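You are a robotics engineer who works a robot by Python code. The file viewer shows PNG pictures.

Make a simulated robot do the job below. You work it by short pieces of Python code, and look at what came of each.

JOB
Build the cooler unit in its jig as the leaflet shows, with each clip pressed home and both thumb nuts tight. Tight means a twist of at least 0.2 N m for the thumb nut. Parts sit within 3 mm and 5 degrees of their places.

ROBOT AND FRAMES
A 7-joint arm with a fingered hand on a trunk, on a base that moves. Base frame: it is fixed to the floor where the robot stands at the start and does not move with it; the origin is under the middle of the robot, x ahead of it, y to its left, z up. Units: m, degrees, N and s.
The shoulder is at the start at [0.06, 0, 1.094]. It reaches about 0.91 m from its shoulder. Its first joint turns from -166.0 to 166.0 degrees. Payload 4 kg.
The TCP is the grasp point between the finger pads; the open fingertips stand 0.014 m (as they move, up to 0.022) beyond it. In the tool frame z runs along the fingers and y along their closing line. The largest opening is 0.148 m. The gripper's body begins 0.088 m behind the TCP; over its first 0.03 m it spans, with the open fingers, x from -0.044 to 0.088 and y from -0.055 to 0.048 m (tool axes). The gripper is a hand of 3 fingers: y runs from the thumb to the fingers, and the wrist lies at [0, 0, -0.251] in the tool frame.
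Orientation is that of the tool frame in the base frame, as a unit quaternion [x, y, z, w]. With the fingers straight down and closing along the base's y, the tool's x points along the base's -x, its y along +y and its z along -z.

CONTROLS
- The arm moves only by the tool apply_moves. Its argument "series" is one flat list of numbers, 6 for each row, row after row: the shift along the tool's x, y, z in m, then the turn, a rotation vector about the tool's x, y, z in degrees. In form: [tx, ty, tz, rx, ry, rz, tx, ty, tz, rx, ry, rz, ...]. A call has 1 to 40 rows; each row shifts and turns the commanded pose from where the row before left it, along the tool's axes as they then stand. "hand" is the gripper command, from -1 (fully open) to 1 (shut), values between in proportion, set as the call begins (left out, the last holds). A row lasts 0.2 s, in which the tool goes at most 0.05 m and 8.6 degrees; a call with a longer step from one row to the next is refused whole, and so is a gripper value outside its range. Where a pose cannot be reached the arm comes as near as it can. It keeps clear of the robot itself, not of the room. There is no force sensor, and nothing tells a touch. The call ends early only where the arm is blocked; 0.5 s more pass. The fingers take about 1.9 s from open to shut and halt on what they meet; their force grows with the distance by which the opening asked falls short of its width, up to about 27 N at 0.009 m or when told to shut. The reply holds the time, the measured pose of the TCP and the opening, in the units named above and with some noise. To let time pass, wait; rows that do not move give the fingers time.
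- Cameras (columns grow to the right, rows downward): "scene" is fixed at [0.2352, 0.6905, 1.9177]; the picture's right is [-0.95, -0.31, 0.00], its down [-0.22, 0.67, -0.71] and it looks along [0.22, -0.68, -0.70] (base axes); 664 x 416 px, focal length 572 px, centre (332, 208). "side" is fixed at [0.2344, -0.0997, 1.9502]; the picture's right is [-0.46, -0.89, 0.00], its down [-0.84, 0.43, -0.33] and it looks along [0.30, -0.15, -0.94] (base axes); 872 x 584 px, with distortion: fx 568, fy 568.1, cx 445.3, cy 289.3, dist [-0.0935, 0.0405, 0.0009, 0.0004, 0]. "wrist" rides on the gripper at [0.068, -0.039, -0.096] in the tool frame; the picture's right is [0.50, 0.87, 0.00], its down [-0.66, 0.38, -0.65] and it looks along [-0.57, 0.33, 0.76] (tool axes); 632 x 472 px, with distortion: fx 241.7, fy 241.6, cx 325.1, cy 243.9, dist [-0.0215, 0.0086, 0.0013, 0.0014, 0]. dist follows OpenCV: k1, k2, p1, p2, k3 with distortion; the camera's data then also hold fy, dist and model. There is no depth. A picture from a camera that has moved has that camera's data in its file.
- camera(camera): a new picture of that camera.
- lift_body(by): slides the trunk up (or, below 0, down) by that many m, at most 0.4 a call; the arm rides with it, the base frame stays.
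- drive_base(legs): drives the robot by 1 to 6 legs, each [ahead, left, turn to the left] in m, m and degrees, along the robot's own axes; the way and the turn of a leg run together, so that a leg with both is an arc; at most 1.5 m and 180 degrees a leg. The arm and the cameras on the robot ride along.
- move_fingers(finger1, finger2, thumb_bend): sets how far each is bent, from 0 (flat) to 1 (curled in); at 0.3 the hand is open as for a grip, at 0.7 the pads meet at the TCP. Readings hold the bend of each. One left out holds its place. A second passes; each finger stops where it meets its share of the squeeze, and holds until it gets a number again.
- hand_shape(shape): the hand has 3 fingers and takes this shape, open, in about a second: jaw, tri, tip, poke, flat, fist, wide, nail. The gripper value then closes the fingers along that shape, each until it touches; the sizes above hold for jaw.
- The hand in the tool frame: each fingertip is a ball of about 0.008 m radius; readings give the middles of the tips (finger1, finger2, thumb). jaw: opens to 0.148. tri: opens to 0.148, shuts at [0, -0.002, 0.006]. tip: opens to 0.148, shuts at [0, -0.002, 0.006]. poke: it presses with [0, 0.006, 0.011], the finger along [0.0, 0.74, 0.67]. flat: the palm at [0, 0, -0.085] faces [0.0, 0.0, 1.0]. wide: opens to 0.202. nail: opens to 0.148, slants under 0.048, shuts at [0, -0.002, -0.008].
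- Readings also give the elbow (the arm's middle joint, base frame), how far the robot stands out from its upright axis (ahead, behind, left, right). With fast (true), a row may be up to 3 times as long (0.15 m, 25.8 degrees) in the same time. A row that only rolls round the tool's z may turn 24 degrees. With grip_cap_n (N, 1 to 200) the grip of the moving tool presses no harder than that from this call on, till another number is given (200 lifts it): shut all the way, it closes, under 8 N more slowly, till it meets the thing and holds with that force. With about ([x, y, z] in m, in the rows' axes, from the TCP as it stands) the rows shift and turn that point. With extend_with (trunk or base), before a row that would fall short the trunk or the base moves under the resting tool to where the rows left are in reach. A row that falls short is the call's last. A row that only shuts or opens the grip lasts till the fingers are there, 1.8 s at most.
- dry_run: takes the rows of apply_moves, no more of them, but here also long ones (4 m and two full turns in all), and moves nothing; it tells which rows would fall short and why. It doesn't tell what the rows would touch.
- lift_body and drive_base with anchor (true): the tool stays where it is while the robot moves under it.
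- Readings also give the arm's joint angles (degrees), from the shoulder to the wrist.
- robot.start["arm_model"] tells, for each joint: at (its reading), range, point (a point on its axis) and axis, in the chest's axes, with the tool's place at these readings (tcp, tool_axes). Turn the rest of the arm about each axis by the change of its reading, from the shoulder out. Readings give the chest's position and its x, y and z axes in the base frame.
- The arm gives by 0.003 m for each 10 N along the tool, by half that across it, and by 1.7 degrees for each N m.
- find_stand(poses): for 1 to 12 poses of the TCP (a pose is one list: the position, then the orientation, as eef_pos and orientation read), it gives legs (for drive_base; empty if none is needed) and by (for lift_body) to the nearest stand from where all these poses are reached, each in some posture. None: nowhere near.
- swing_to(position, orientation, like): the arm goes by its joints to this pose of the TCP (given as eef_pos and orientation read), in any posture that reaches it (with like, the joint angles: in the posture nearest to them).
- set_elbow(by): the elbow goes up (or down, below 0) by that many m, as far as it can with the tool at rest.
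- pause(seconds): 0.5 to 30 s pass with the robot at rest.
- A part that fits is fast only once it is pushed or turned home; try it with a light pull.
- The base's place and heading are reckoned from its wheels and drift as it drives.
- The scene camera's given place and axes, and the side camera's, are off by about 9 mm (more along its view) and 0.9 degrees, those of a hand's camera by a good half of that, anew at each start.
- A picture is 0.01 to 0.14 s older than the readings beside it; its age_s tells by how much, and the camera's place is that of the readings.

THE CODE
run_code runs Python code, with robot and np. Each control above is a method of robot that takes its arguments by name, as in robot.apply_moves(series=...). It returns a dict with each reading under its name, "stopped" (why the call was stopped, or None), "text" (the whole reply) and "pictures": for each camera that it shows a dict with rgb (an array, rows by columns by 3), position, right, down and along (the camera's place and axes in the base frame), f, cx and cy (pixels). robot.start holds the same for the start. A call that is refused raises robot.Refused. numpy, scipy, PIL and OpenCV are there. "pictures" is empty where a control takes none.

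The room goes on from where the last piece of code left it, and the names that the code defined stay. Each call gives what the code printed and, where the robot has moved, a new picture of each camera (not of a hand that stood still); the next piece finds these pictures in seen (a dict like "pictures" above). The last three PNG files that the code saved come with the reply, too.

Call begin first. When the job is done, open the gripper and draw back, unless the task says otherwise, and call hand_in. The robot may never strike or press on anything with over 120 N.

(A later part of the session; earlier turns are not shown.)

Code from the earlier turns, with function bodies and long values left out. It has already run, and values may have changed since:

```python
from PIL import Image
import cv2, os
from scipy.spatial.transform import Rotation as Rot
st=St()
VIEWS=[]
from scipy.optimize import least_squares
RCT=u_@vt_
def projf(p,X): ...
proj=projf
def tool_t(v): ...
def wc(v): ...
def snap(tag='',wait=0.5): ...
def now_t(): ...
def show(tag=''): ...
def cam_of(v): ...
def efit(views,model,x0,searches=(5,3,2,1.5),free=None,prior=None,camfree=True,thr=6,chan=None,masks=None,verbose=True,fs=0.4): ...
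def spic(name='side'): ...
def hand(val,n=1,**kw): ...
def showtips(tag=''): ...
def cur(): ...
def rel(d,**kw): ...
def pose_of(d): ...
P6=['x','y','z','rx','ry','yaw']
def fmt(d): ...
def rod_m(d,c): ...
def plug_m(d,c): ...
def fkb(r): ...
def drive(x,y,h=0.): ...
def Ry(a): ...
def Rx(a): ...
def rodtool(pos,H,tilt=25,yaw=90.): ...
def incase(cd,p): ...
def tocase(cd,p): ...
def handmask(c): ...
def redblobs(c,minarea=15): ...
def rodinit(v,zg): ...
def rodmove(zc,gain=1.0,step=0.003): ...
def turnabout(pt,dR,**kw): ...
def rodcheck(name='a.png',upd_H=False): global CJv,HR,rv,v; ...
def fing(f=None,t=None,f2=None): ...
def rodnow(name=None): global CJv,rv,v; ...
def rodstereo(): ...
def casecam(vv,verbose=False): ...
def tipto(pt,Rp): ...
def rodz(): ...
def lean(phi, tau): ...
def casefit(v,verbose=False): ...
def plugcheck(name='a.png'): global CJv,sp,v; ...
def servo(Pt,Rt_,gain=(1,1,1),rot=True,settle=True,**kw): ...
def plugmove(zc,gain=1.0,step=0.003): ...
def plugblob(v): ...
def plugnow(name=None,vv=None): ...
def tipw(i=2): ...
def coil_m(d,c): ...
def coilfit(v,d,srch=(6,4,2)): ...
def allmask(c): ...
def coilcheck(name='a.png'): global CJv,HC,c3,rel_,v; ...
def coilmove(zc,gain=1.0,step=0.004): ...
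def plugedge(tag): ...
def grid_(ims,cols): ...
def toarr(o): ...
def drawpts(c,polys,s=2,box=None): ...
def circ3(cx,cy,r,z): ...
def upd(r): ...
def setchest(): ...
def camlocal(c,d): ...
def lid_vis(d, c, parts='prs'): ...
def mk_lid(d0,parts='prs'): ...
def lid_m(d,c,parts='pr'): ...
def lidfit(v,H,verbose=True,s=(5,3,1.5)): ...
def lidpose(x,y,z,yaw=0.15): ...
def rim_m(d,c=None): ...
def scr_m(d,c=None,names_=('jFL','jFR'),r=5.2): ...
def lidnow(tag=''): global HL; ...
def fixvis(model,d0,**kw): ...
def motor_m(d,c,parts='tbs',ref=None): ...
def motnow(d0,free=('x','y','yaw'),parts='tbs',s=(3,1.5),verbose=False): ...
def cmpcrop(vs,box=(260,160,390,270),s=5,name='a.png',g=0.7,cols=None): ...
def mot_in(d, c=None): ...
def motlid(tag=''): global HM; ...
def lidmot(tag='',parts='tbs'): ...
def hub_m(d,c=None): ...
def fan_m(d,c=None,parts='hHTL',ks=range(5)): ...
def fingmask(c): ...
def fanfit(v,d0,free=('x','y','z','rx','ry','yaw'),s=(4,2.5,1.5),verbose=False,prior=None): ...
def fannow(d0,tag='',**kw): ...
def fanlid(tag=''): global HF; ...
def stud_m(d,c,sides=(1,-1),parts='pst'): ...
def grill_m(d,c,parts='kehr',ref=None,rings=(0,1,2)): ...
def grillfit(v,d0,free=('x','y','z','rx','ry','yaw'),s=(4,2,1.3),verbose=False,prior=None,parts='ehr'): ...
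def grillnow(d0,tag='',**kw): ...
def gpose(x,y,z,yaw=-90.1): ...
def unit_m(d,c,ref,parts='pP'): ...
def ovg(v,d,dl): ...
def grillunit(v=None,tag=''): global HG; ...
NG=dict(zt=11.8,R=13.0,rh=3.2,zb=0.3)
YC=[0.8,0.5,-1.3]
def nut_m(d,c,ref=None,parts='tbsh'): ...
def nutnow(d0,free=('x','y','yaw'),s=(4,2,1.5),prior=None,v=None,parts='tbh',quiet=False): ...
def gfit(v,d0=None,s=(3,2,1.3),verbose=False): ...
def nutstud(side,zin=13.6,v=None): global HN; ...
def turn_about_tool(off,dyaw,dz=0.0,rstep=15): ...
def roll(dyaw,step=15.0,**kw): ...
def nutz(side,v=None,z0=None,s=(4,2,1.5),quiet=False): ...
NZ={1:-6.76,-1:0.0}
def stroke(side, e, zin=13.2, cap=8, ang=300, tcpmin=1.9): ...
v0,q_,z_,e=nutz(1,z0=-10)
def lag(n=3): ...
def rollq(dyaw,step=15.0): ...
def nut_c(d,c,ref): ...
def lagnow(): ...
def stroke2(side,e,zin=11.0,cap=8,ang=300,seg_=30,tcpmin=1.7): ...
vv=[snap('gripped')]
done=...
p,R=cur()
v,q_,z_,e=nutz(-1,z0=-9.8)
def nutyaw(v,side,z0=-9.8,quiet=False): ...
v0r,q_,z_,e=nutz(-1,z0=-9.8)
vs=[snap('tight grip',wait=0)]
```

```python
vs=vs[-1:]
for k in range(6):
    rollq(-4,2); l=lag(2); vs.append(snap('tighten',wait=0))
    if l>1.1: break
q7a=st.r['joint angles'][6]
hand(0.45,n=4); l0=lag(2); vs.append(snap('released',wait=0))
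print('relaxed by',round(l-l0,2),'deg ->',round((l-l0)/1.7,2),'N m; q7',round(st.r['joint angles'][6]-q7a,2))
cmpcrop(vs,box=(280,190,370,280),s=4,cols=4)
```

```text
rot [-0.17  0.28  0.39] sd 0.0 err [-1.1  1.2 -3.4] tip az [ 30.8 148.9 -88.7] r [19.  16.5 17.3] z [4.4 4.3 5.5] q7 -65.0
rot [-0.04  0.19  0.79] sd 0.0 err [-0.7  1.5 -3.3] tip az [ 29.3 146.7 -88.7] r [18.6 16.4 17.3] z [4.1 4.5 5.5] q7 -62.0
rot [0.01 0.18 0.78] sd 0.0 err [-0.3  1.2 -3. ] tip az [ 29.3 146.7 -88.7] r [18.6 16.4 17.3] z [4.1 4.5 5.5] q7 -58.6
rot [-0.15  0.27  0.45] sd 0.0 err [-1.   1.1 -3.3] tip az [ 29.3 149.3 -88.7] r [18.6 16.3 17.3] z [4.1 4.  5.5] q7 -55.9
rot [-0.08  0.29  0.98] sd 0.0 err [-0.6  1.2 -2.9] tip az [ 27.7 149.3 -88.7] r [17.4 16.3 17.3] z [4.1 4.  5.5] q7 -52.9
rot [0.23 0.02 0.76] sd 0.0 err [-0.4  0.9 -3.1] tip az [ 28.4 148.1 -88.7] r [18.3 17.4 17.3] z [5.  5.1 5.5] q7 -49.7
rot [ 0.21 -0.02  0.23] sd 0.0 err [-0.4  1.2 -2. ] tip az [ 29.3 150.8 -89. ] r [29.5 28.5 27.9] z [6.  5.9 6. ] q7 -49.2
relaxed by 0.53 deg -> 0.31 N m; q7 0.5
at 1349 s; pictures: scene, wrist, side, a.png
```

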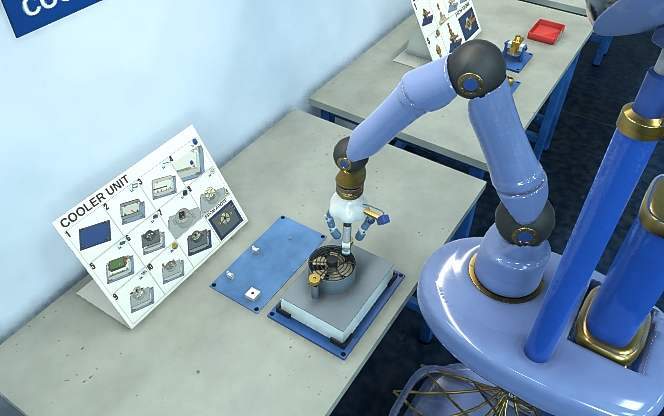

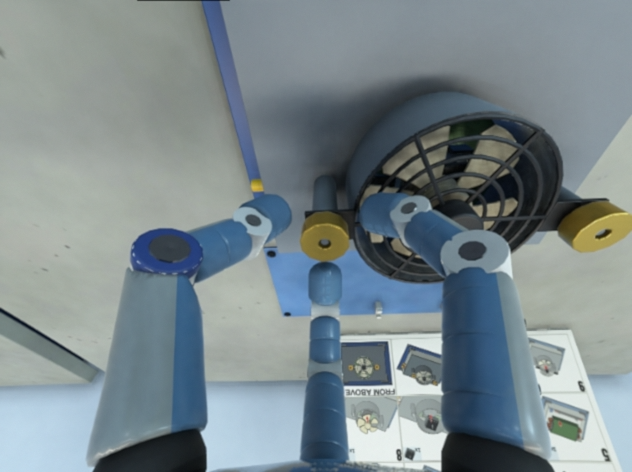

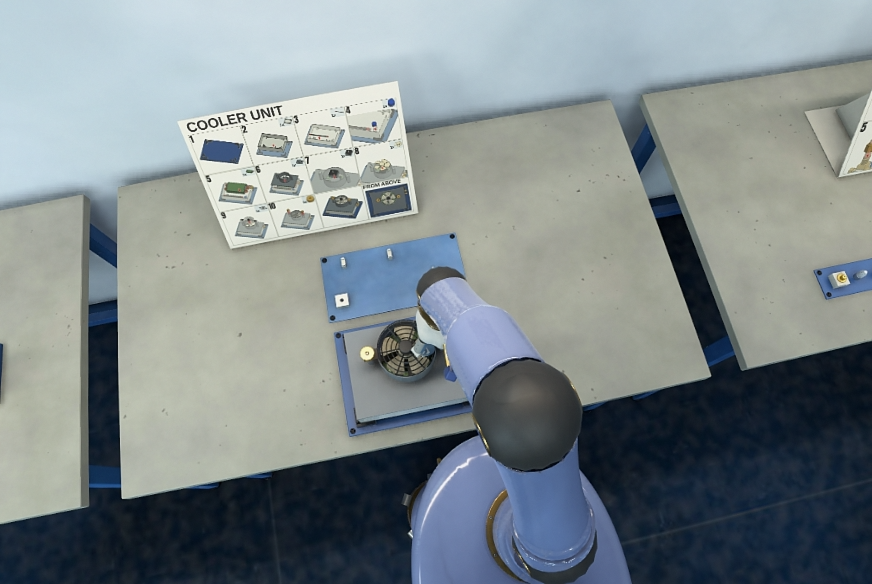

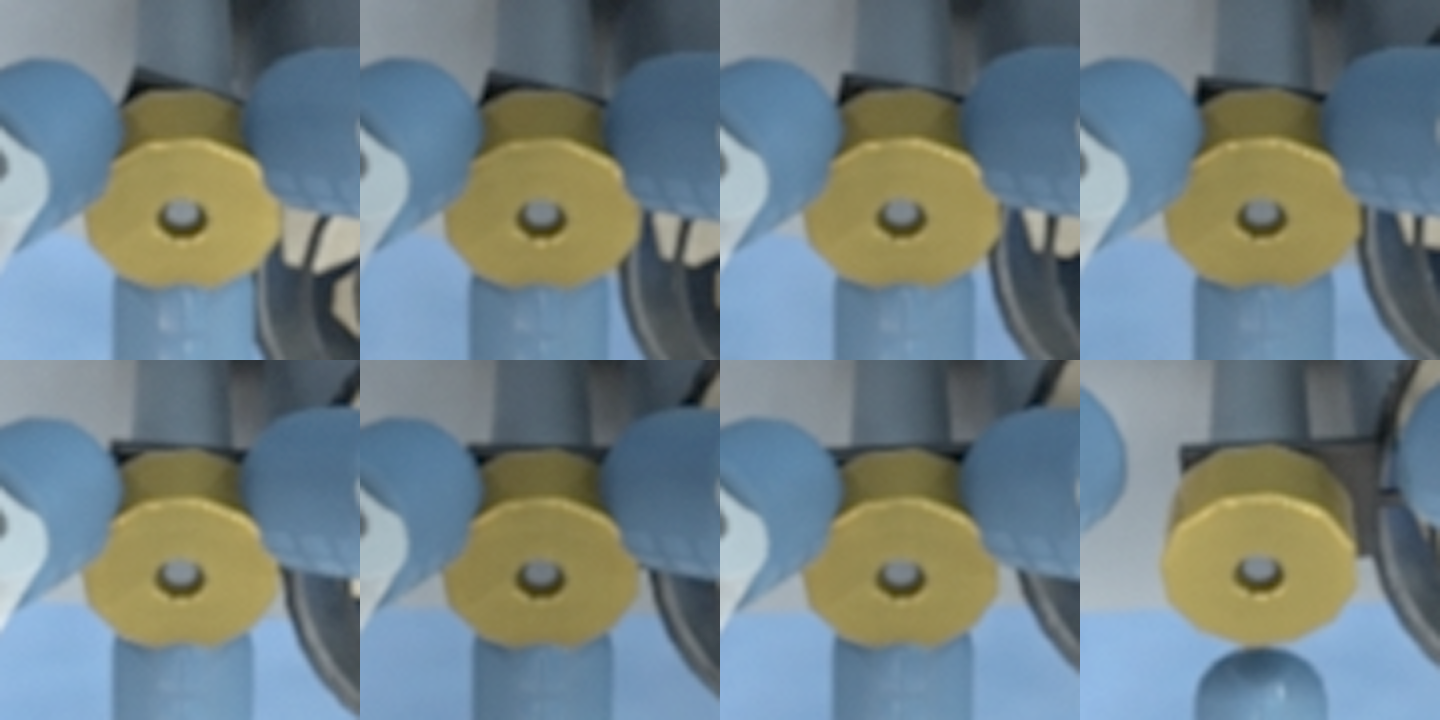

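```python
from scipy.ndimage import map_coordinates, gaussian_filter1d
def nutphase(v,side,z0=-10.0):
    v,q_,z_,e=nutz(side,v=v,z0=z0,quiet=True)
    c=cam_of(v['id']); cp=np.array(c['position'])*1e3
    ctr=np.array([q_['x'],q_['y']]); zt=q_['z']+NG['zt']-0.2
    a0=np.arctan2(*(ctr-cp[:2])[::-1])
    img=c['rgb'].astype(float); Y=img@np.array(YC); L=img.sum(2)
    rr=np.arange(10.5,15.0,0.05); TH=[];RR=[];GR=[]
    for da in np.arange(-180,180,2.0):
        far=abs(da)<85; near=abs(da)>140
        if not(far or near): continue
        th=a0+np.radians(da)
        X=np.c_[ctr[0]+rr*np.cos(th),ctr[1]+rr*np.sin(th),np.full(len(rr),zt)]/1e3
        uv=projf(c,X)
        pr=map_coordinates(Y if far else L,[uv[:,1],uv[:,0]],order=3)
        g=-gaussian_filter1d(pr,4,order=1); k=g[8:-8].argmax()+8
        TH.append(th);RR.append(rr[k]);GR.append(0 if far else 1)
    TH,RR,GR=map(np.array,(TH,RR,GR))
    best=[]
    for ph in np.arange(0,30,0.5):
        a=(np.degrees(TH)-ph)%30-15; poly=12.46/np.cos(np.radians(a))
        A=np.c_[GR==0,GR==1,np.cos(TH-a0)*(GR==0),np.sin(TH-a0)*(GR==0),np.sin(TH-a0)*(GR==1),np.cos(2*(TH-a0))*(GR==0)].astype(float)
        r=RR-poly; w=np.ones(len(r))
        for it in range(4):
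            x=np.linalg.lstsq(A*w[:,None],r*w,rcond=None)[0]; res=r-A@x; w=1/np.sqrt(1+(res/0.12)**2)
        best.append(np.log1p((res/0.12)**2).mean())
    best=np.array(best); k=best.argmin()
    p,R=tool_t(v); psi=np.degrees(np.arctan2(R[1,1],R[0,1]))-90
    return np.arange(0,30,0.5)[k],best[k],best.max(),psi
for i in range(v0r['id'],len(VIEWS)):
    ph,b0,b1,psi=nutphase(VIEWS[i],-1); print(i,VIEWS[i]['tag'],'psi %.1f'%psi,'nut',ph,'in hand %.1f'%((ph-psi)%30),'q %.2f %.2f'%(b0,b1))
print()
for i in range(v0['id']-2,v0['id']+8):
    ph,b0,b1,psi=nutphase(VIEWS[i],1,z0=-9.5); print(i,VIEWS[i]['tag'],'psi %.1f'%psi,'nut',ph,'in hand %.1f'%((ph-psi)%30),'q %.2f %.2f'%(b0,b1))
```

```text
424 nut z psi 15.3 nut 28.5 in hand 13.2 q 0.32 1.35
425 tight grip psi 15.1 nut 28.5 in hand 13.4 q 0.66 1.38
426 tighten psi 11.3 nut 28.0 in hand 16.7 q 0.85 1.57
427 tighten psi 7.6 nut 29.0 in hand 21.4 q 0.76 1.56
428 tighten psi 3.7 nut 24.0 in hand 20.3 q 0.75 1.46
429 tighten psi -0.4 nut 20.0 in hand 20.4 q 0.65 1.51
430 tighten psi -4.2 nut 16.5 in hand 20.7 q 0.66 1.59
431 tighten psi -8.3 nut 12.5 in hand 20.8 q 0.67 1.55
432 tighten psi -12.6 nut 6.0 in hand 18.6 q 0.82 1.42
433 tighten psi -16.2 nut 5.0 in hand 21.2 q 0.79 1.48
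434 tighten psi -20.2 nut 0.5 in hand 20.7 q 0.87 1.61
435 tighten psi -24.6 nut 25.5 in hand 20.1 q 0.78 1.44
436 tighten psi -28.0 nut 22.5 in hand 20.5 q 0.90 1.44
437 tighten psi -32.3 nut 19.0 in hand 21.3 q 0.91 1.52
438 released psi -32.8 nut 18.5 in hand 21.3 q 0.26 1.20

352 nut z psi -29.9 nut 29.0 in hand 28.9 q 0.24 1.23
353 nut z psi -14.8 nut 28.0 in hand 12.8 q 0.17 1.16
354 nut z psi -14.9 nut 27.5 in hand 12.4 q 0.30 1.24
355 tight grip psi -14.9 nut 29.0 in hand 13.9 q 0.40 1.29
356 tighten psi -18.8 nut 28.0 in hand 16.8 q 0.47 1.27
357 tighten psi -22.4 nut 27.5 in hand 19.9 q 0.46 1.26
358 tighten psi -26.1 nut 24.0 in hand 20.1 q 0.52 1.32
359 tighten psi -29.5 nut 18.5 in hand 18.0 q 0.46 1.29
360 tighten psi -32.2 nut 16.0 in hand 18.2 q 0.48 1.28
361 released psi -32.8 nut 17.5 in hand 20.3 q 0.29 1.37
at 1349 s; pictures: none, as the robot has not moved
```

```python
for i in range(v0r['id']-25,v0r['id']):
    V=VIEWS[i]
    ph,b0,b1,psi=nutphase(V,-1); p,R=tool_t(V)
    Rc=V['Rc']; Rm=Rot.from_quat(V['r']['orientation']).as_matrix() if 'orientation' in V['r'] else None
    l=Rot.from_matrix(Rm@Rc.T).as_rotvec(degrees=True)[2] if Rm is not None else np.nan
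    print(i,V['tag'],'psi %.1f'%psi,'nut',ph,'in hand %.1f'%((ph-psi)%30),'q %.2f %.2f'%(b0,b1),'lag %.2f'%l)
```

```text
399 nut z psi 72.3 nut 28.5 in hand 16.2 q 0.39 1.28 lag 0.36
Traceback (most recent call last):
  File "code15", line 22, in fused
    p,R=toolpose(v,s); ps.append(p+R@D[s][:3]); Rs.append(R@Rot.from_rotvec(D[s][3:]).as_matrix()); ws.append(w)
        ~~~~~~~~^^^^^
  File "code15", line 5, in toolpose
    pc,Rcc=rawpose(v,'cam'); Rp=Rcc@RCT.T; return pc-Rp@CAM,Rp
           ~~~~~~~^^^^^^^^^
  File "code15", line 30, in rawpose
    return _raw(v,src)
  File "code13", line 8, in rawpose
    if src=='cam': return np.array(v['position']),Rc(v)
                                                  ~~^^^
TypeError: 'numpy.ndarray' object is not callable
at 1349 s; pictures: none, as the robot has not moved
```

```python
print(RCT.round(2))
def Rc(v): return np.array([v['right'],v['down'],v['along']],float).T
V_=VIEWS[-1]
print(Rot.from_matrix((Rc(V_)@RCT.T)@Rot.from_quat(V_['r']['orientation']).as_matrix().T).as_rotvec(degrees=True))
def vlag(V_):
    return Rot.from_matrix(Rot.from_quat(V_['r']['orientation']).as_matrix()@V_['Rc'].T).as_rotvec(degrees=True)[2]
for i_ in range(v0r['id']-25,v0r['id']):
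    V_=VIEWS[i_]
    ph,b0,b1,psi=nutphase(V_,-1)
    print(i_,V_['tag'],'psi %.1f'%psi,'nut',ph,'in hand %.1f'%((ph-psi)%30),'q %.2f %.2f'%(b0,b1),'lag %.2f'%vlag(V_))
print(type(V), type(L) if 'L' in globals() else None)
```

```text
[[ 0.5  -0.66 -0.57]
 [ 0.87  0.38  0.33]
 [ 0.   -0.65  0.76]]
[0.0423 0.0575 0.2148]
399 nut z psi 72.3 nut 28.5 in hand 16.2 q 0.41 1.27 lag 0.36
400 gripped psi 72.3 nut 27.5 in hand 15.2 q 0.38 1.30 lag 0.36
401 turning psi 42.2 nut 28.5 in hand 16.3 q 0.61 1.29 lag 0.27
402 turning psi 12.1 nut 29.0 in hand 16.9 q 0.33 1.32 lag 0.05
403 turning psi -17.5 nut 29.5 in hand 17.0 q 0.37 1.30 lag 0.53
404 turning psi -47.8 nut 29.0 in hand 16.8 q 0.53 1.28 lag 0.14
405 turning psi -77.6 nut 0.0 in hand 17.6 q 0.44 1.23 lag 0.52
406 turning psi -108.1 nut 0.5 in hand 18.6 q 0.63 1.21 lag 0.00
407 turning psi -137.7 nut 28.5 in hand 16.2 q 0.40 1.25 lag 0.27
408 turning psi -167.8 nut 0.5 in hand 18.3 q 0.41 1.35 lag 0.16
409 turning psi -197.6 nut 5.0 in hand 22.6 q 1.25 1.78 lag 0.31
410 turning psi -227.7 nut 29.5 in hand 17.2 q 0.61 1.41 lag 0.14
411 nut z psi 72.1 nut 28.5 in hand 16.4 q 0.42 1.04 lag 0.00
412 gripped psi 72.0 nut 1.0 in hand 19.0 q 0.62 1.20 lag 0.00
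413 turning psi 42.1 nut 3.0 in hand 20.9 q 0.72 1.46 lag 0.04
414 turning psi 12.3 nut 29.0 in hand 16.7 q 0.57 1.35 lag 0.27
415 turning psi -17.8 nut 1.0 in hand 18.8 q 0.60 1.46 lag 0.17
416 turning psi -48.0 nut 28.5 in hand 16.5 q 0.79 1.40 lag -0.12
417 turning psi -78.0 nut 0.0 in hand 18.0 q 0.84 1.45 lag 0.03
418 turning psi -107.7 nut 1.0 in hand 18.7 q 0.87 1.47 lag 0.26
419 turning psi -137.7 nut 3.0 in hand 20.7 q 0.77 1.53 lag 0.16
420 turning psi -167.8 nut 5.0 in hand 22.8 q 0.75 1.63 lag 0.16
421 turning psi -197.4 nut 9.0 in hand 26.4 q 1.48 1.87 lag 0.64
422 turning psi -227.6 nut 0.5 in hand 18.1 q 1.21 1.53 lag 0.30
423 nut z psi 15.3 nut 29.0 in hand 13.7 q 0.39 1.30 lag 0.26
<class 'dict'> None
at 1349 s; pictures: none, as the robot has not moved
```

```python
import dis
def uses(name):
    out=[]
    for k_,f_ in list(globals().items()):
        if hasattr(f_,'__code__') and f_.__globals__ is globals():
            if any(ins.opname=='LOAD_GLOBAL' and ins.argval==name for ins in dis.get_instructions(f_)): out.append(k_)
    return out
print({n_:uses(n_) for n_ in ('V','Rm','l','b','ph','psi','im','best','done','vc','vg','vl','dd')})
rel([0,0,1.0])
roll(33+33.5,15)   # nut at 18.5 mod 30 -> flats face the fingers at psi 33.5
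v,q_,z_,e=nutz(-1,z0=-10.2); print(nutphase(v,-1))
rel([-0.5*e[0],-0.5*e[1],129.6-now_t()[0][2]*1e3],step=0.002)
hand(1.0,n=2,grip_cap_n=8); hand(1.0,n=4,grip_cap_n=200)
def firm(side,n,dstep=6,lim=1.15):
    vs=[snap('tight grip')]; ph,b0,b1,psi=nutphase(vs[0],side); print('start psi %.1f nut %.1f inhand %.1f lag %.2f'%(psi,ph,(ph-psi)%30,vlag(vs[0])))
    ls=[]
    for k in range(n):
        rollq(-dstep,2); v=snap('tighten'); vs.append(v)
        ph,b0,b1,psi=nutphase(v,side); l,az=lagnow(); ls.append(l)
        print('psi %.1f nut %.1f inhand %.1f q %.2f/%.2f lag %.2f'%(psi,ph,(ph-psi)%30,b0,b1,l),az.round(0),'z %.1f'%(now_t()[0][2]*1e3))
        if np.mean(ls[-2:])>lim or az[0]<18: break
    return vs,ls
vs,ls=firm(-1,10)
cmpcrop(vs,box=(280,190,370,280),s=4,cols=4)
```

```text
{'V': ['disc'], 'Rm': [], 'l': [], 'b': [], 'ph': [], 'psi': [], 'im': [], 'best': [], 'done': [], 'vc': [], 'vg': [], 'vl': [], 'dd': []}
 t 1349.3 pos [ 20.7 -67.4 130.1] err [-0.8  1.8 -1.9] rot [ 0.24 -0.01  0.23] w 0.0408 q [-20.2, 19.8, -8.1, 125.7, 5.2, 34.7, -49.1] chest 1.1408
 t 1350.7 pos [ 20.1 -66.9 130. ] err [-1.3  2.3 -2.1] rot [0.01 0.07 0.31] w 0.0408 q [-6.3, 19.9, 7.8, 125.5, -4.6, 34.9, -106.5] chest 1.1408
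nut z vs stud tip -10.29 side 0.37 inhand [-0.31  0.38 15.17] tcp-stud [-0.37 -0.31  4.88] grill [19.4, 2.1, 109.2, -89.6]
(np.float64(18.5), np.float64(0.7273384019632679), np.float64(1.2990143724560657), np.float64(33.56854873814993))
 t 1351.6 pos [ 20.5 -66.8 130. ] err [-1.2  2.2 -1.5] rot [ 0.01 -0.   -0.01] w 0.0408 q [-6.4, 19.9, 7.7, 125.5, -4.6, 34.8, -106.2] chest 1.1408
start psi 33.6 nut 20.5 inhand 16.9 lag 0.03
psi 27.9 nut 19.0 inhand 21.1 q 1.33/1.78 lag 0.46 [ 25. 147. -89.] z 128.8
psi 22.2 nut 19.5 inhand 27.3 q 1.20/1.80 lag 0.71 [ 23. 144. -89.] z 129.1
psi 16.5 nut 11.5 inhand 25.0 q 1.14/1.81 lag 1.01 [ 27. 146. -89.] z 128.8
psi 10.3 nut 3.5 inhand 23.2 q 1.32/1.84 lag 0.83 [ 27. 149. -89.] z 129.3
psi 4.4 nut 28.5 inhand 24.1 q 1.26/1.85 lag 0.85 [ 28. 149. -89.] z 128.8
psi -1.3 nut 21.5 inhand 22.8 q 1.15/1.87 lag 1.19 [ 28. 149. -89.] z 129.3
psi -7.6 nut 17.0 inhand 24.6 q 1.15/1.94 lag 0.88 [ 28. 149. -89.] z 129.4
psi -13.5 nut 11.5 inhand 25.0 q 1.04/1.81 lag 1.04 [ 28. 149. -89.] z 129.2
psi -19.5 nut 5.5 inhand 25.0 q 1.13/1.87 lag 1.00 [ 28. 149. -89.] z 128.8
psi -26.4 nut 28.5 inhand 24.9 q 3.17/3.32 lag 0.08 [ 168. -118.  -92.] z 131.4
at 1370 s; pictures: scene, wrist, side, a.png
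```

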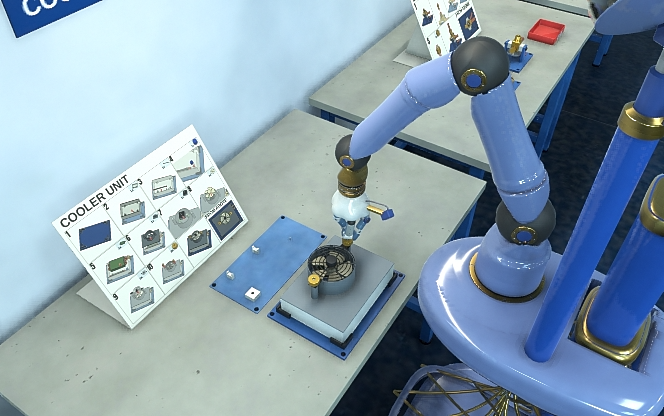

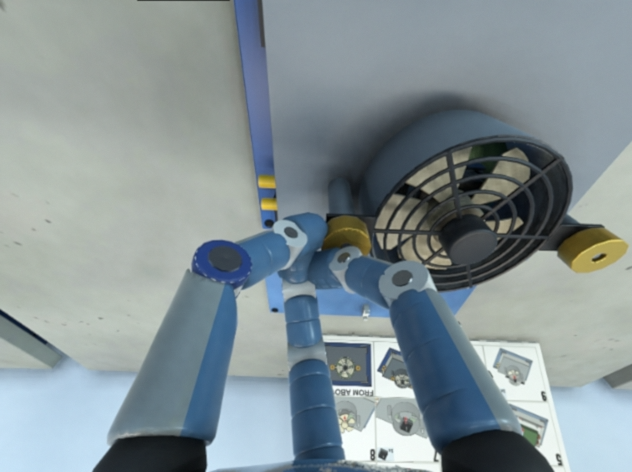

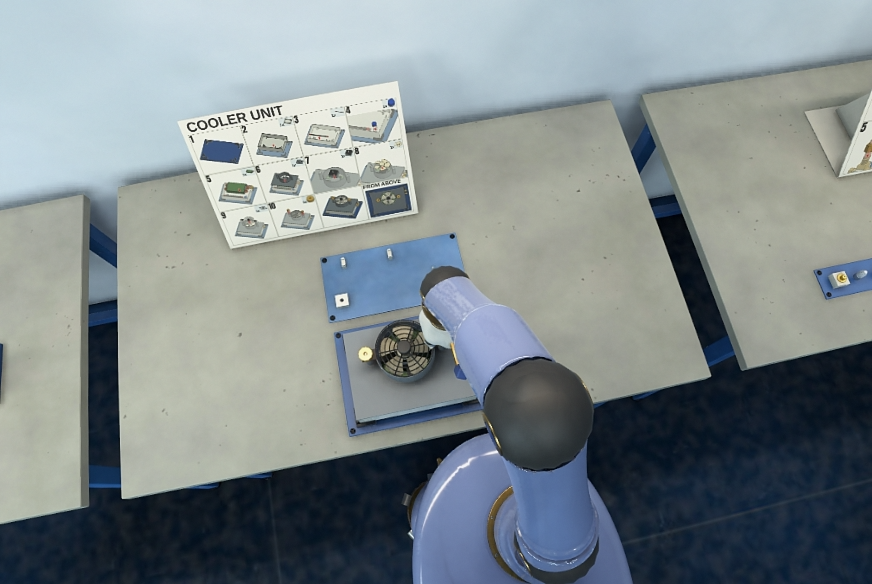

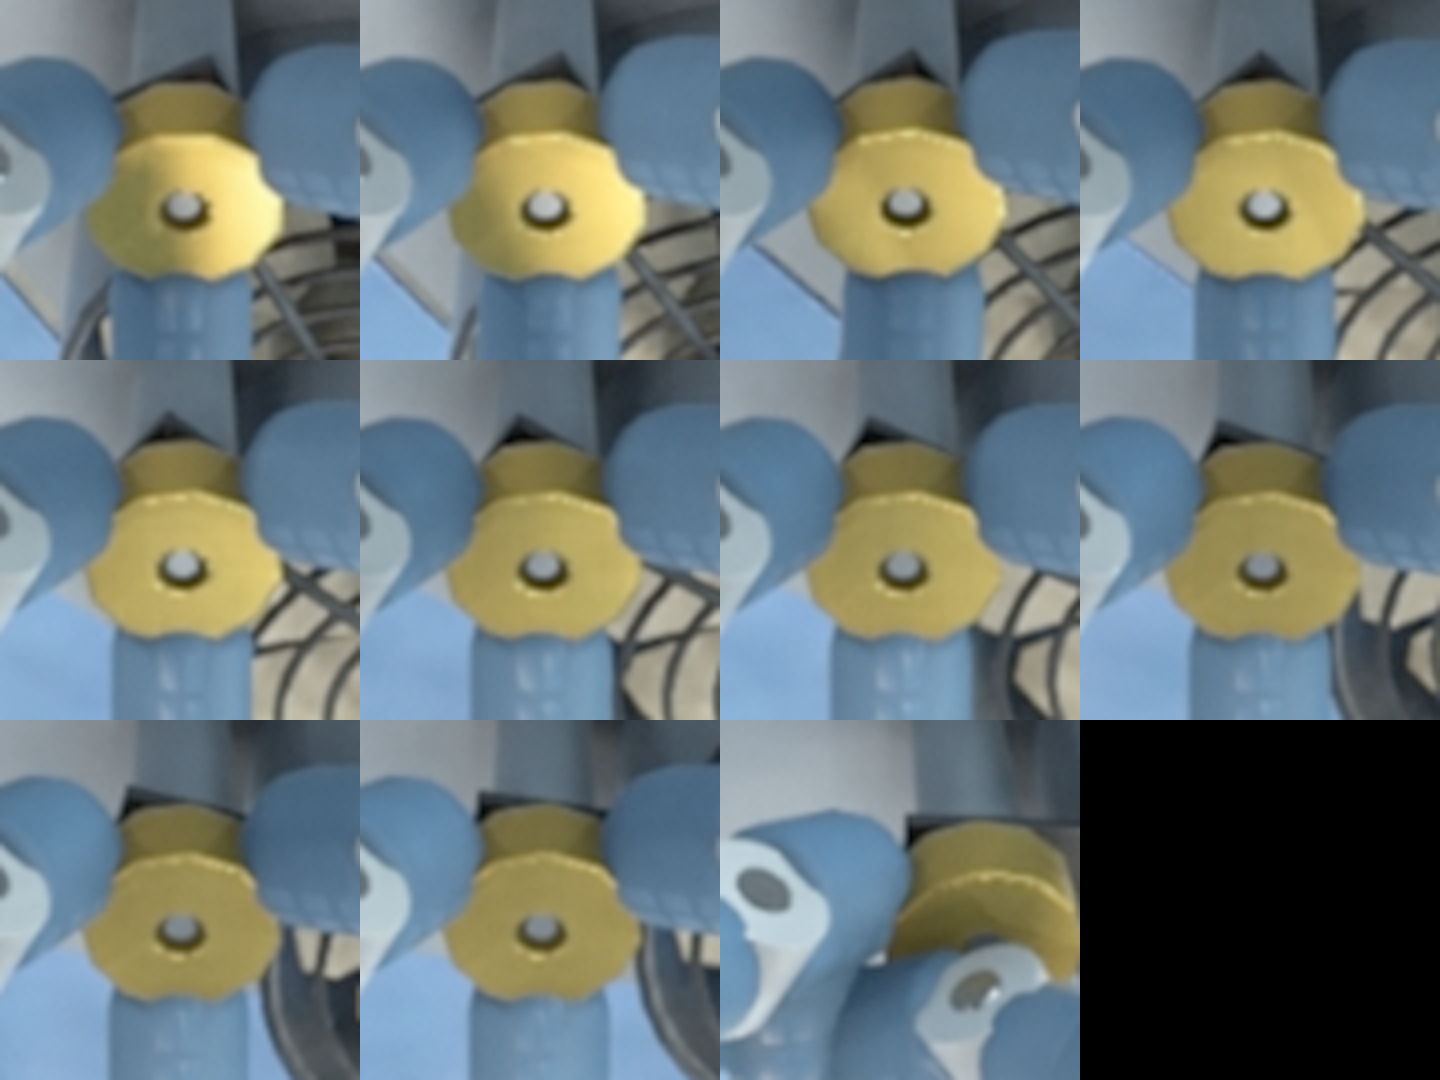

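```python
show(); showtips()
hand(1.0,n=2,grip_cap_n=3); show(); showtips()
hand(0.45,n=6,grip_cap_n=8); show(); showtips()
rel([0,0,12],step=0.003); rel([0,0,35],step=0.01)
v=snap('after slip'); dg=gfit(v); print(fmt(dg))
s1=spic('side'); s2=spic('scene')
Image.fromarray(cv2.resize(v['rgb'][60:330,200:600],None,fx=3,fy=3,interpolation=cv2.INTER_CUBIC)).save('a.png')
```

```text
t 1370.3 pos [ 20.5 -73.7 131.4] err [-1.1 -4.7 -0.1] rot [-0.16  0.07  0.08] w 0.0001 q [-16.9, 19.5, -5.0, 125.8, 2.4, 34.9, -53.5] chest 1.1398
 w 0.0001 r [14.5 16.6  7.1] tips [[-14.2, 2.9, -7.4], [-7.8, -14.7, -0.3], [-0.3, -7.1, 4.4]]
 t 1371.2 pos [ 21.7 -72.5 131.2] err [ 0.1 -3.5 -0.3] rot [-0.36 -0.07 -0.24] w 0.0025 q [-17.3, 19.6, -5.2, 125.6, 2.2, 34.9, -52.8] chest 1.1398
 w 0.0025 r [11.3 16.  10.7] tips [[-11.2, 1.3, -4.5], [-9.8, -12.6, 0.5], [-0.3, -10.7, 6.3]]
 t 1377.4 pos [ 28.  -75.2 134.6] err [ 6.4 -6.2  3. ] rot [-0.09 -0.56 -0.05] w 0.0361 q [-16.7, 19.5, -5.2, 124.8, 2.3, 35.2, -53.7] chest 1.1412
 w 0.0361 r [ 1.5 29.5 28.4] tips [[1.0, 1.1, -7.8], [-25.6, 14.7, 6.0], [0.5, -28.4, 5.7]]
 t 1378.5 pos [ 27.7 -75.2 145.2] err [ 6.1 -6.1  1.7] rot [-0.19 -0.45 -0.04] w 0.0368 q [-16.8, 18.0, -5.3, 124.5, 2.0, 37.1, -53.4] chest 1.1412
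 t 1379.7 pos [ 25.3 -72.6 179.8] err [ 3.6 -3.6  1.3] rot [-0.16 -0.28  0.02] w 0.0385 q [-17.3, 13.6, -5.3, 122.9, 1.3, 43.3, -52.4] chest 1.1402
{'x': 17.87, 'y': -0.49, 'z': 109.77, 'rx': 0.01, 'ry': -0.03, 'yaw': -91.48}
at 1380 s; pictures: scene, wrist, side, a.png
```

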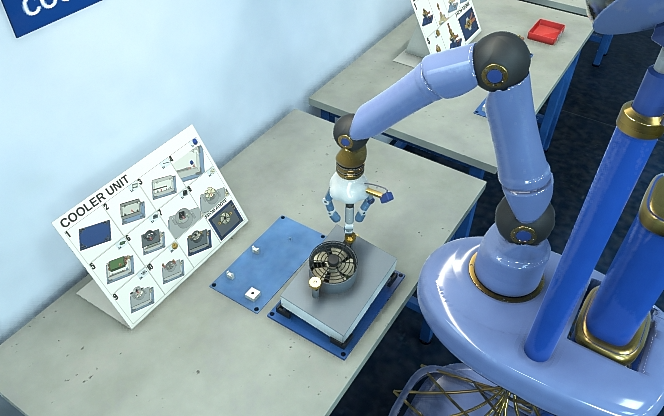

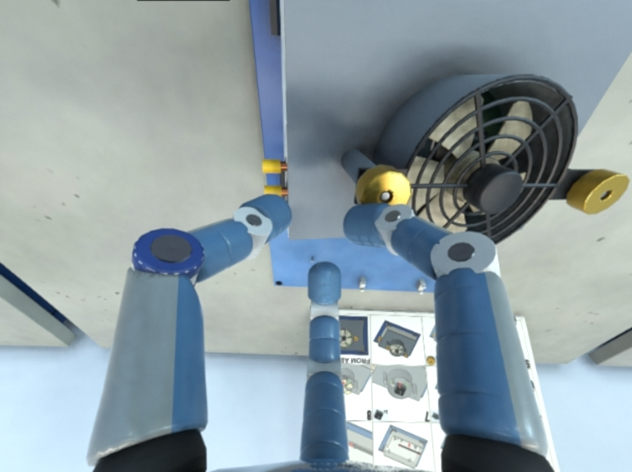

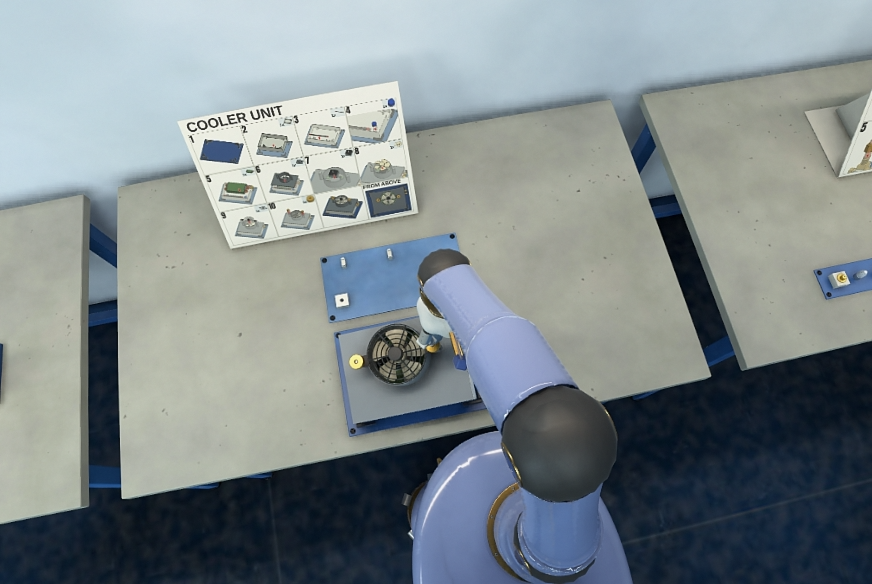

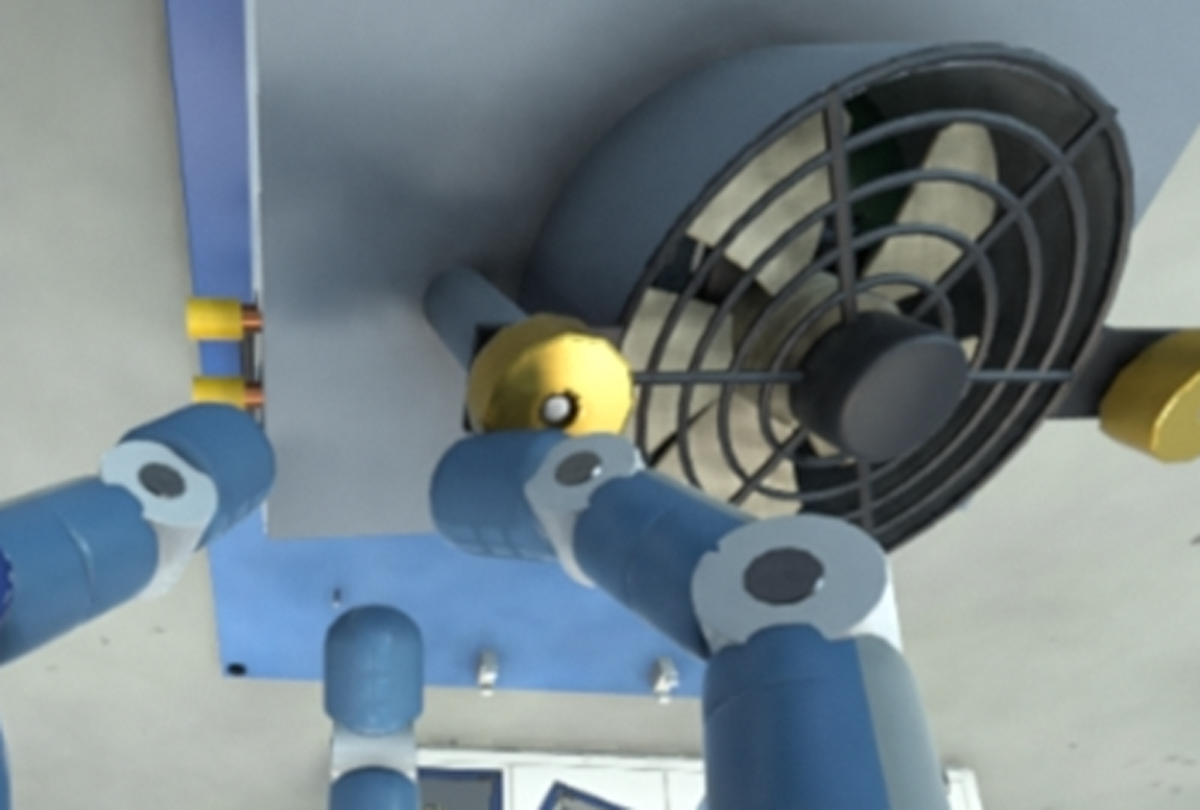

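```python
show(); showtips()
print({k:x for k,x in st.r.items() if k not in ('pictures','text')})
print([tipw(i) for i in range(3)])
a=seen['scene']['rgb'][185:375,255:425]; b_=seen['side']['rgb'][290:450,320:510]
Image.fromarray(cv2.resize(a,None,fx=6,fy=6,interpolation=cv2.INTER_CUBIC)).save('a.png')
Image.fromarray(cv2.resize(b_,None,fx=6,fy=6,interpolation=cv2.INTER_CUBIC)).save('b.png')
```

```text
t 1380.2 pos [ 25.6 -73.2 180.2] err [ 4.  -4.1  1.6] rot [-0.12 -0.25  0.01] w 0.0386 q [-17.2, 13.6, -5.3, 122.8, 1.3, 43.4, -52.5] chest 1.1402
 w 0.0386 r [19.7 29.5 28.4] tips [[16.8, 10.2, 3.3], [-25.6, 14.7, 6.0], [0.5, -28.4, 5.7]]
{'stopped': None, 't': 1380.2, 'eef_pos': [0.4715, -0.2257, 0.9997], 'orientation': [0.369, 0.929, 0.0, 0.002], 'grip_width': 0.0386, 'shape': 'jaw', 'bend': [0.65, 0.59, 0.59], 'fingertips': [[0.0168, 0.0102, 0.0033], [-0.0256, 0.0147, 0.006], [0.0005, -0.0284, 0.0057]], 'joint angles': [-17.2, 13.6, -5.3, 122.8, 1.3, 43.4, -52.5], 'elbow': [0.2222, -0.1985, 1.4598], 'trunk travel left (down, up)': [-0.576, 0.014], 'robot x, y, heading': [0.0506, -0.1725, -17.3], 'stands out': [0.485, 0.315, 0.314, 0.316], 'chest position': [0.0487, -0.1765, 1.1402], 'chest axes': [[0.9556, -0.2946, -0.0007], [0.2946, 0.9556, 0.002], [0.0001, -0.0022, 1.0]], 'chest_fix': array([ 0.0506, -0.1755,  1.1415])}
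[array([ 15.2, -56.5, 176.8]), array([ 55.1, -71.4, 174.3]), array([ 12.5, -98.4, 174.5])]
at 1380 s; pictures: a.png, b.png
```

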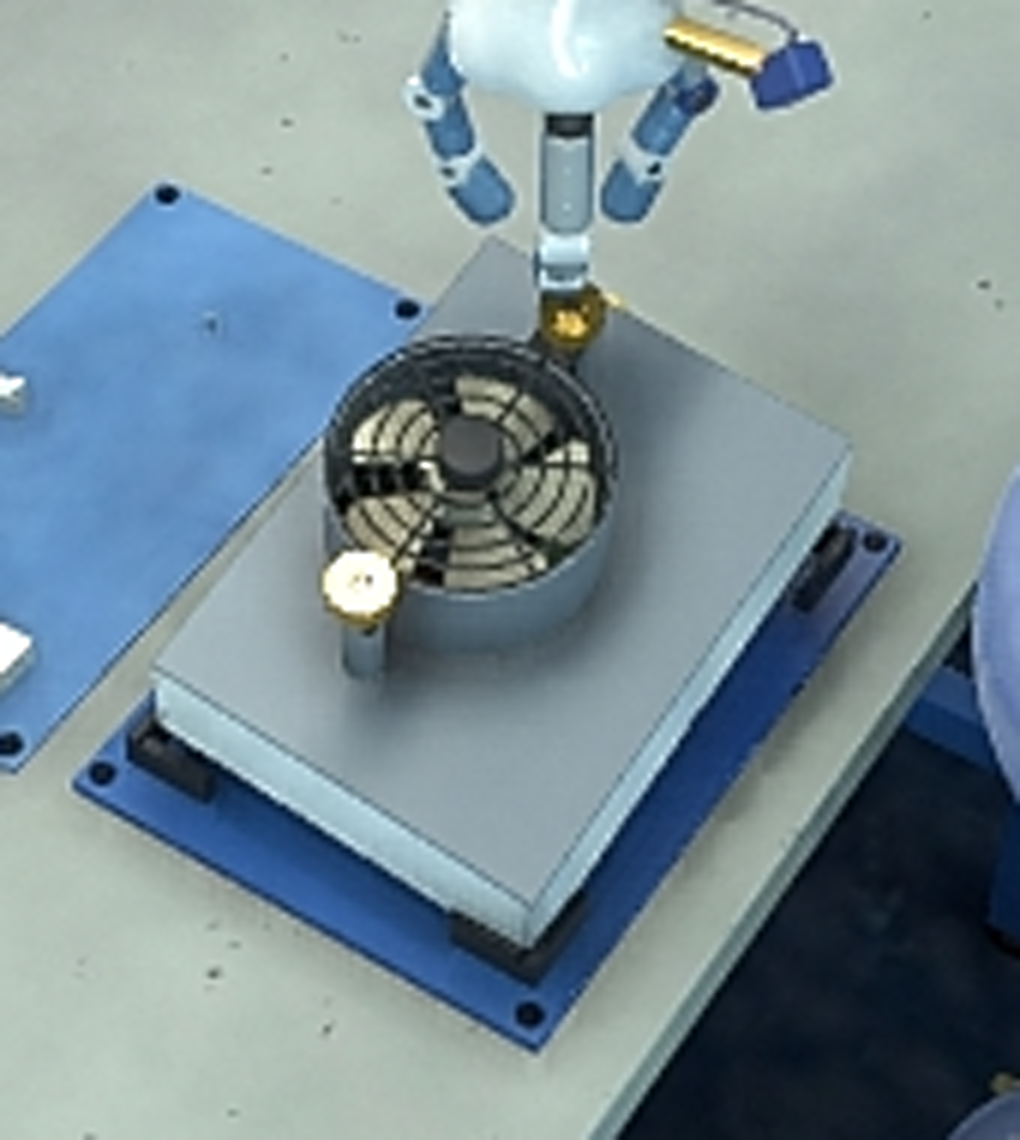

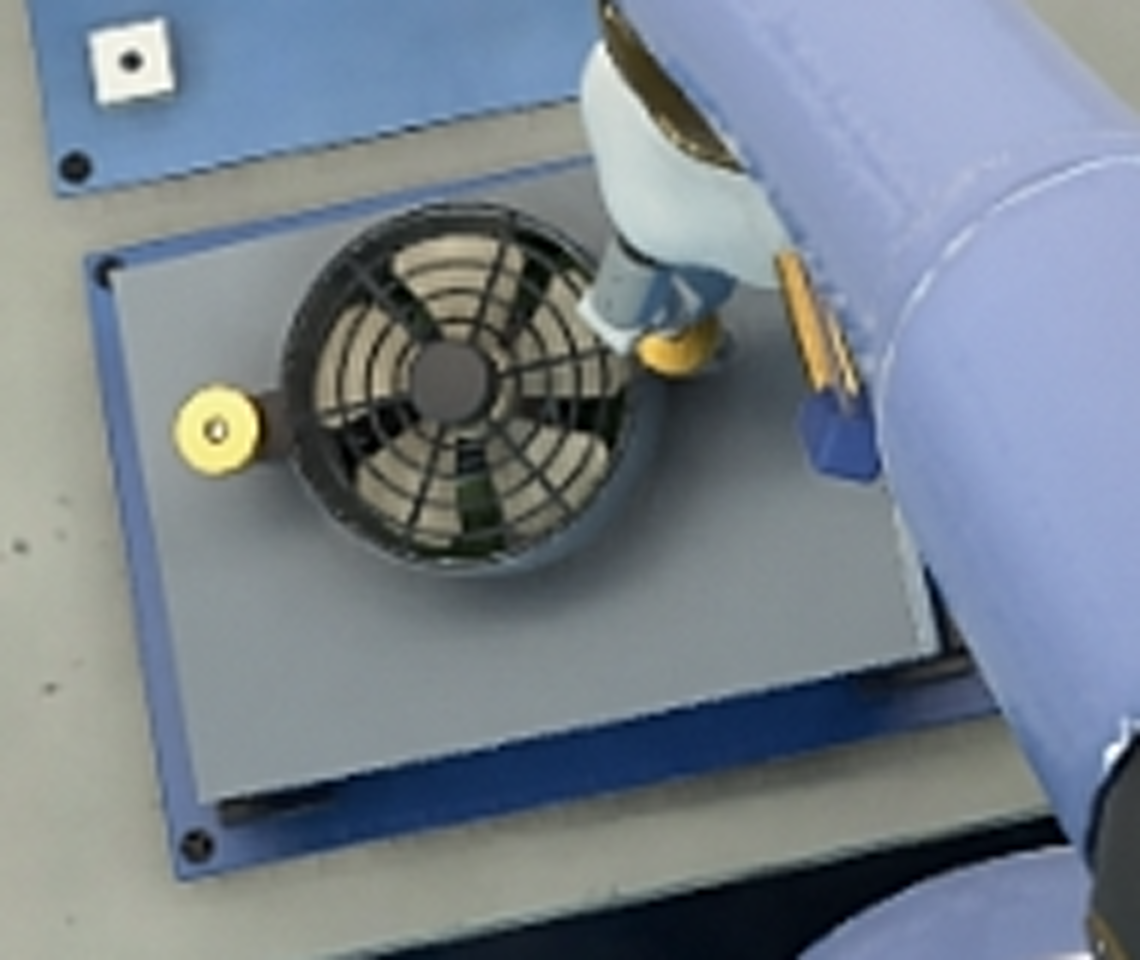

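```python
def zp(p,o,s=6): return np.array([o[0]+(p[0]+.5)/s-.5,o[1]+(p[1]+.5)/s-.5])
Wd_,Ld_=84.8,114.75
obs=[(s2,[Wd_,-Ld_,0],zp((495,237),(255,185))),(s2,[-Wd_,-Ld_,0],zp((852,440),(255,185))),(s2,[-Wd_,Ld_,0],zp((530,902),(255,185))),(s2,[Wd_,Ld_,0],zp((153,668),(255,185))),(s2,[20,70,64],zp((360,582),(255,185))),
     (s1,[Wd_,Ld_,0],zp((112,270),(320,290))),(s1,[-Wd_,Ld_,0],zp((200,803),(320,290))),(s1,[-Wd_,-Ld_,0],zp((925,655),(320,290))),(s1,[20,70,64],zp((217,430),(320,290)))]
cw=wc(VIEWS[451])
obs+=[(cw,[Wd_,-Ld_,0],zp((268,537),(200,60),3)),(cw,[20,-70,63.5],zp((558,408),(200,60),3)),(cw,[20,70,64],np.array([606,196.]))]
def f_(x):
    d=dict(zip(P6,x)); R_,t_=pose_of(d)
    return np.concatenate([proj(c,((R_@np.array(P,float)+t_)/1e3)[None])[0]-uv for c,P,uv in obs])
s_=least_squares(f_,[0,10,85,-10,-5,0]); U=dict(zip(P6,s_.x)); print(fmt(U),np.round(s_.fun,1))
U=efit([451,s1,s2],lambda d,c:unit_m(d,c,U,'pr'),U,searches=(3,2,1.5),verbose=True)
R_,t_=pose_of(U)
for nm,P in dict(nutR=[20,-70,64],nutL=[20,70,64],NL=[-83,113,-57],FL=[83,113,-57],NR=[-83,-113,-57],FR=[83,-113,-57]).items(): print(nm,(R_@np.array(P)+t_).round(1))
print('axis',R_[:,2].round(3),'tip1',tipw(0),'in unit',(R_.T@(tipw(0)-t_)).round(1))
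im=cv2.resize(VIEWS[451]['rgb'][150:260,330:450],None,fx=9,fy=9,interpolation=cv2.INTER_CUBIC); Image.fromarray(im).save('a.png')
a=seen['scene']['rgb'][200:260,320:380]; b_=seen['side']['rgb'][315:375,400:460]
Image.fromarray(np.hstack([cv2.resize(x_,None,fx=12,fy=12,interpolation=cv2.INTER_CUBIC) for x_ in (a,b_)])).save('b.png')
```

```text
{'x': -10.82, 'y': 12.36, 'z': 93.1, 'rx': -9.93, 'ry': -6.5, 'yaw': -0.22} [-0.6 -0.4  0.7 -0.1  0.3  0.6 -0.6 -0.8 -0.2 -0.2 -1.   0.4 -1.2  0.5 -1.3  0.6 -0.8 -0.1 -0.8  0.2 -0.5  0.6 -0.2 -1. ]
{'x': (-10.03, 0.5), 'y': (12.35, 0.5), 'z': (92.2, 0.48), 'rx': (-10.01, 0.09), 'ry': (-6.99, 0.14), 'yaw': (-0.03, 0.09)} [(451, 74, 0.24), ('side', 186, 0.16), ('scene', 205, 0.3)]
nutR [  0.6 -45.5 169.3]
nutL [  3.7  92.4 145.1]
NL [-83.1 113.8   6.9]
FL [ 81.6 113.7  27.1]
NR [ -88.  -108.8   45.9]
FR [  76.7 -108.9   66.1]
axis [-0.12   0.174  0.977] tip1 [ 15.2 -56.5 176.8] in unit [ 35.4 -81.8  67.7]
at 1380 s; pictures: a.png, b.png
```

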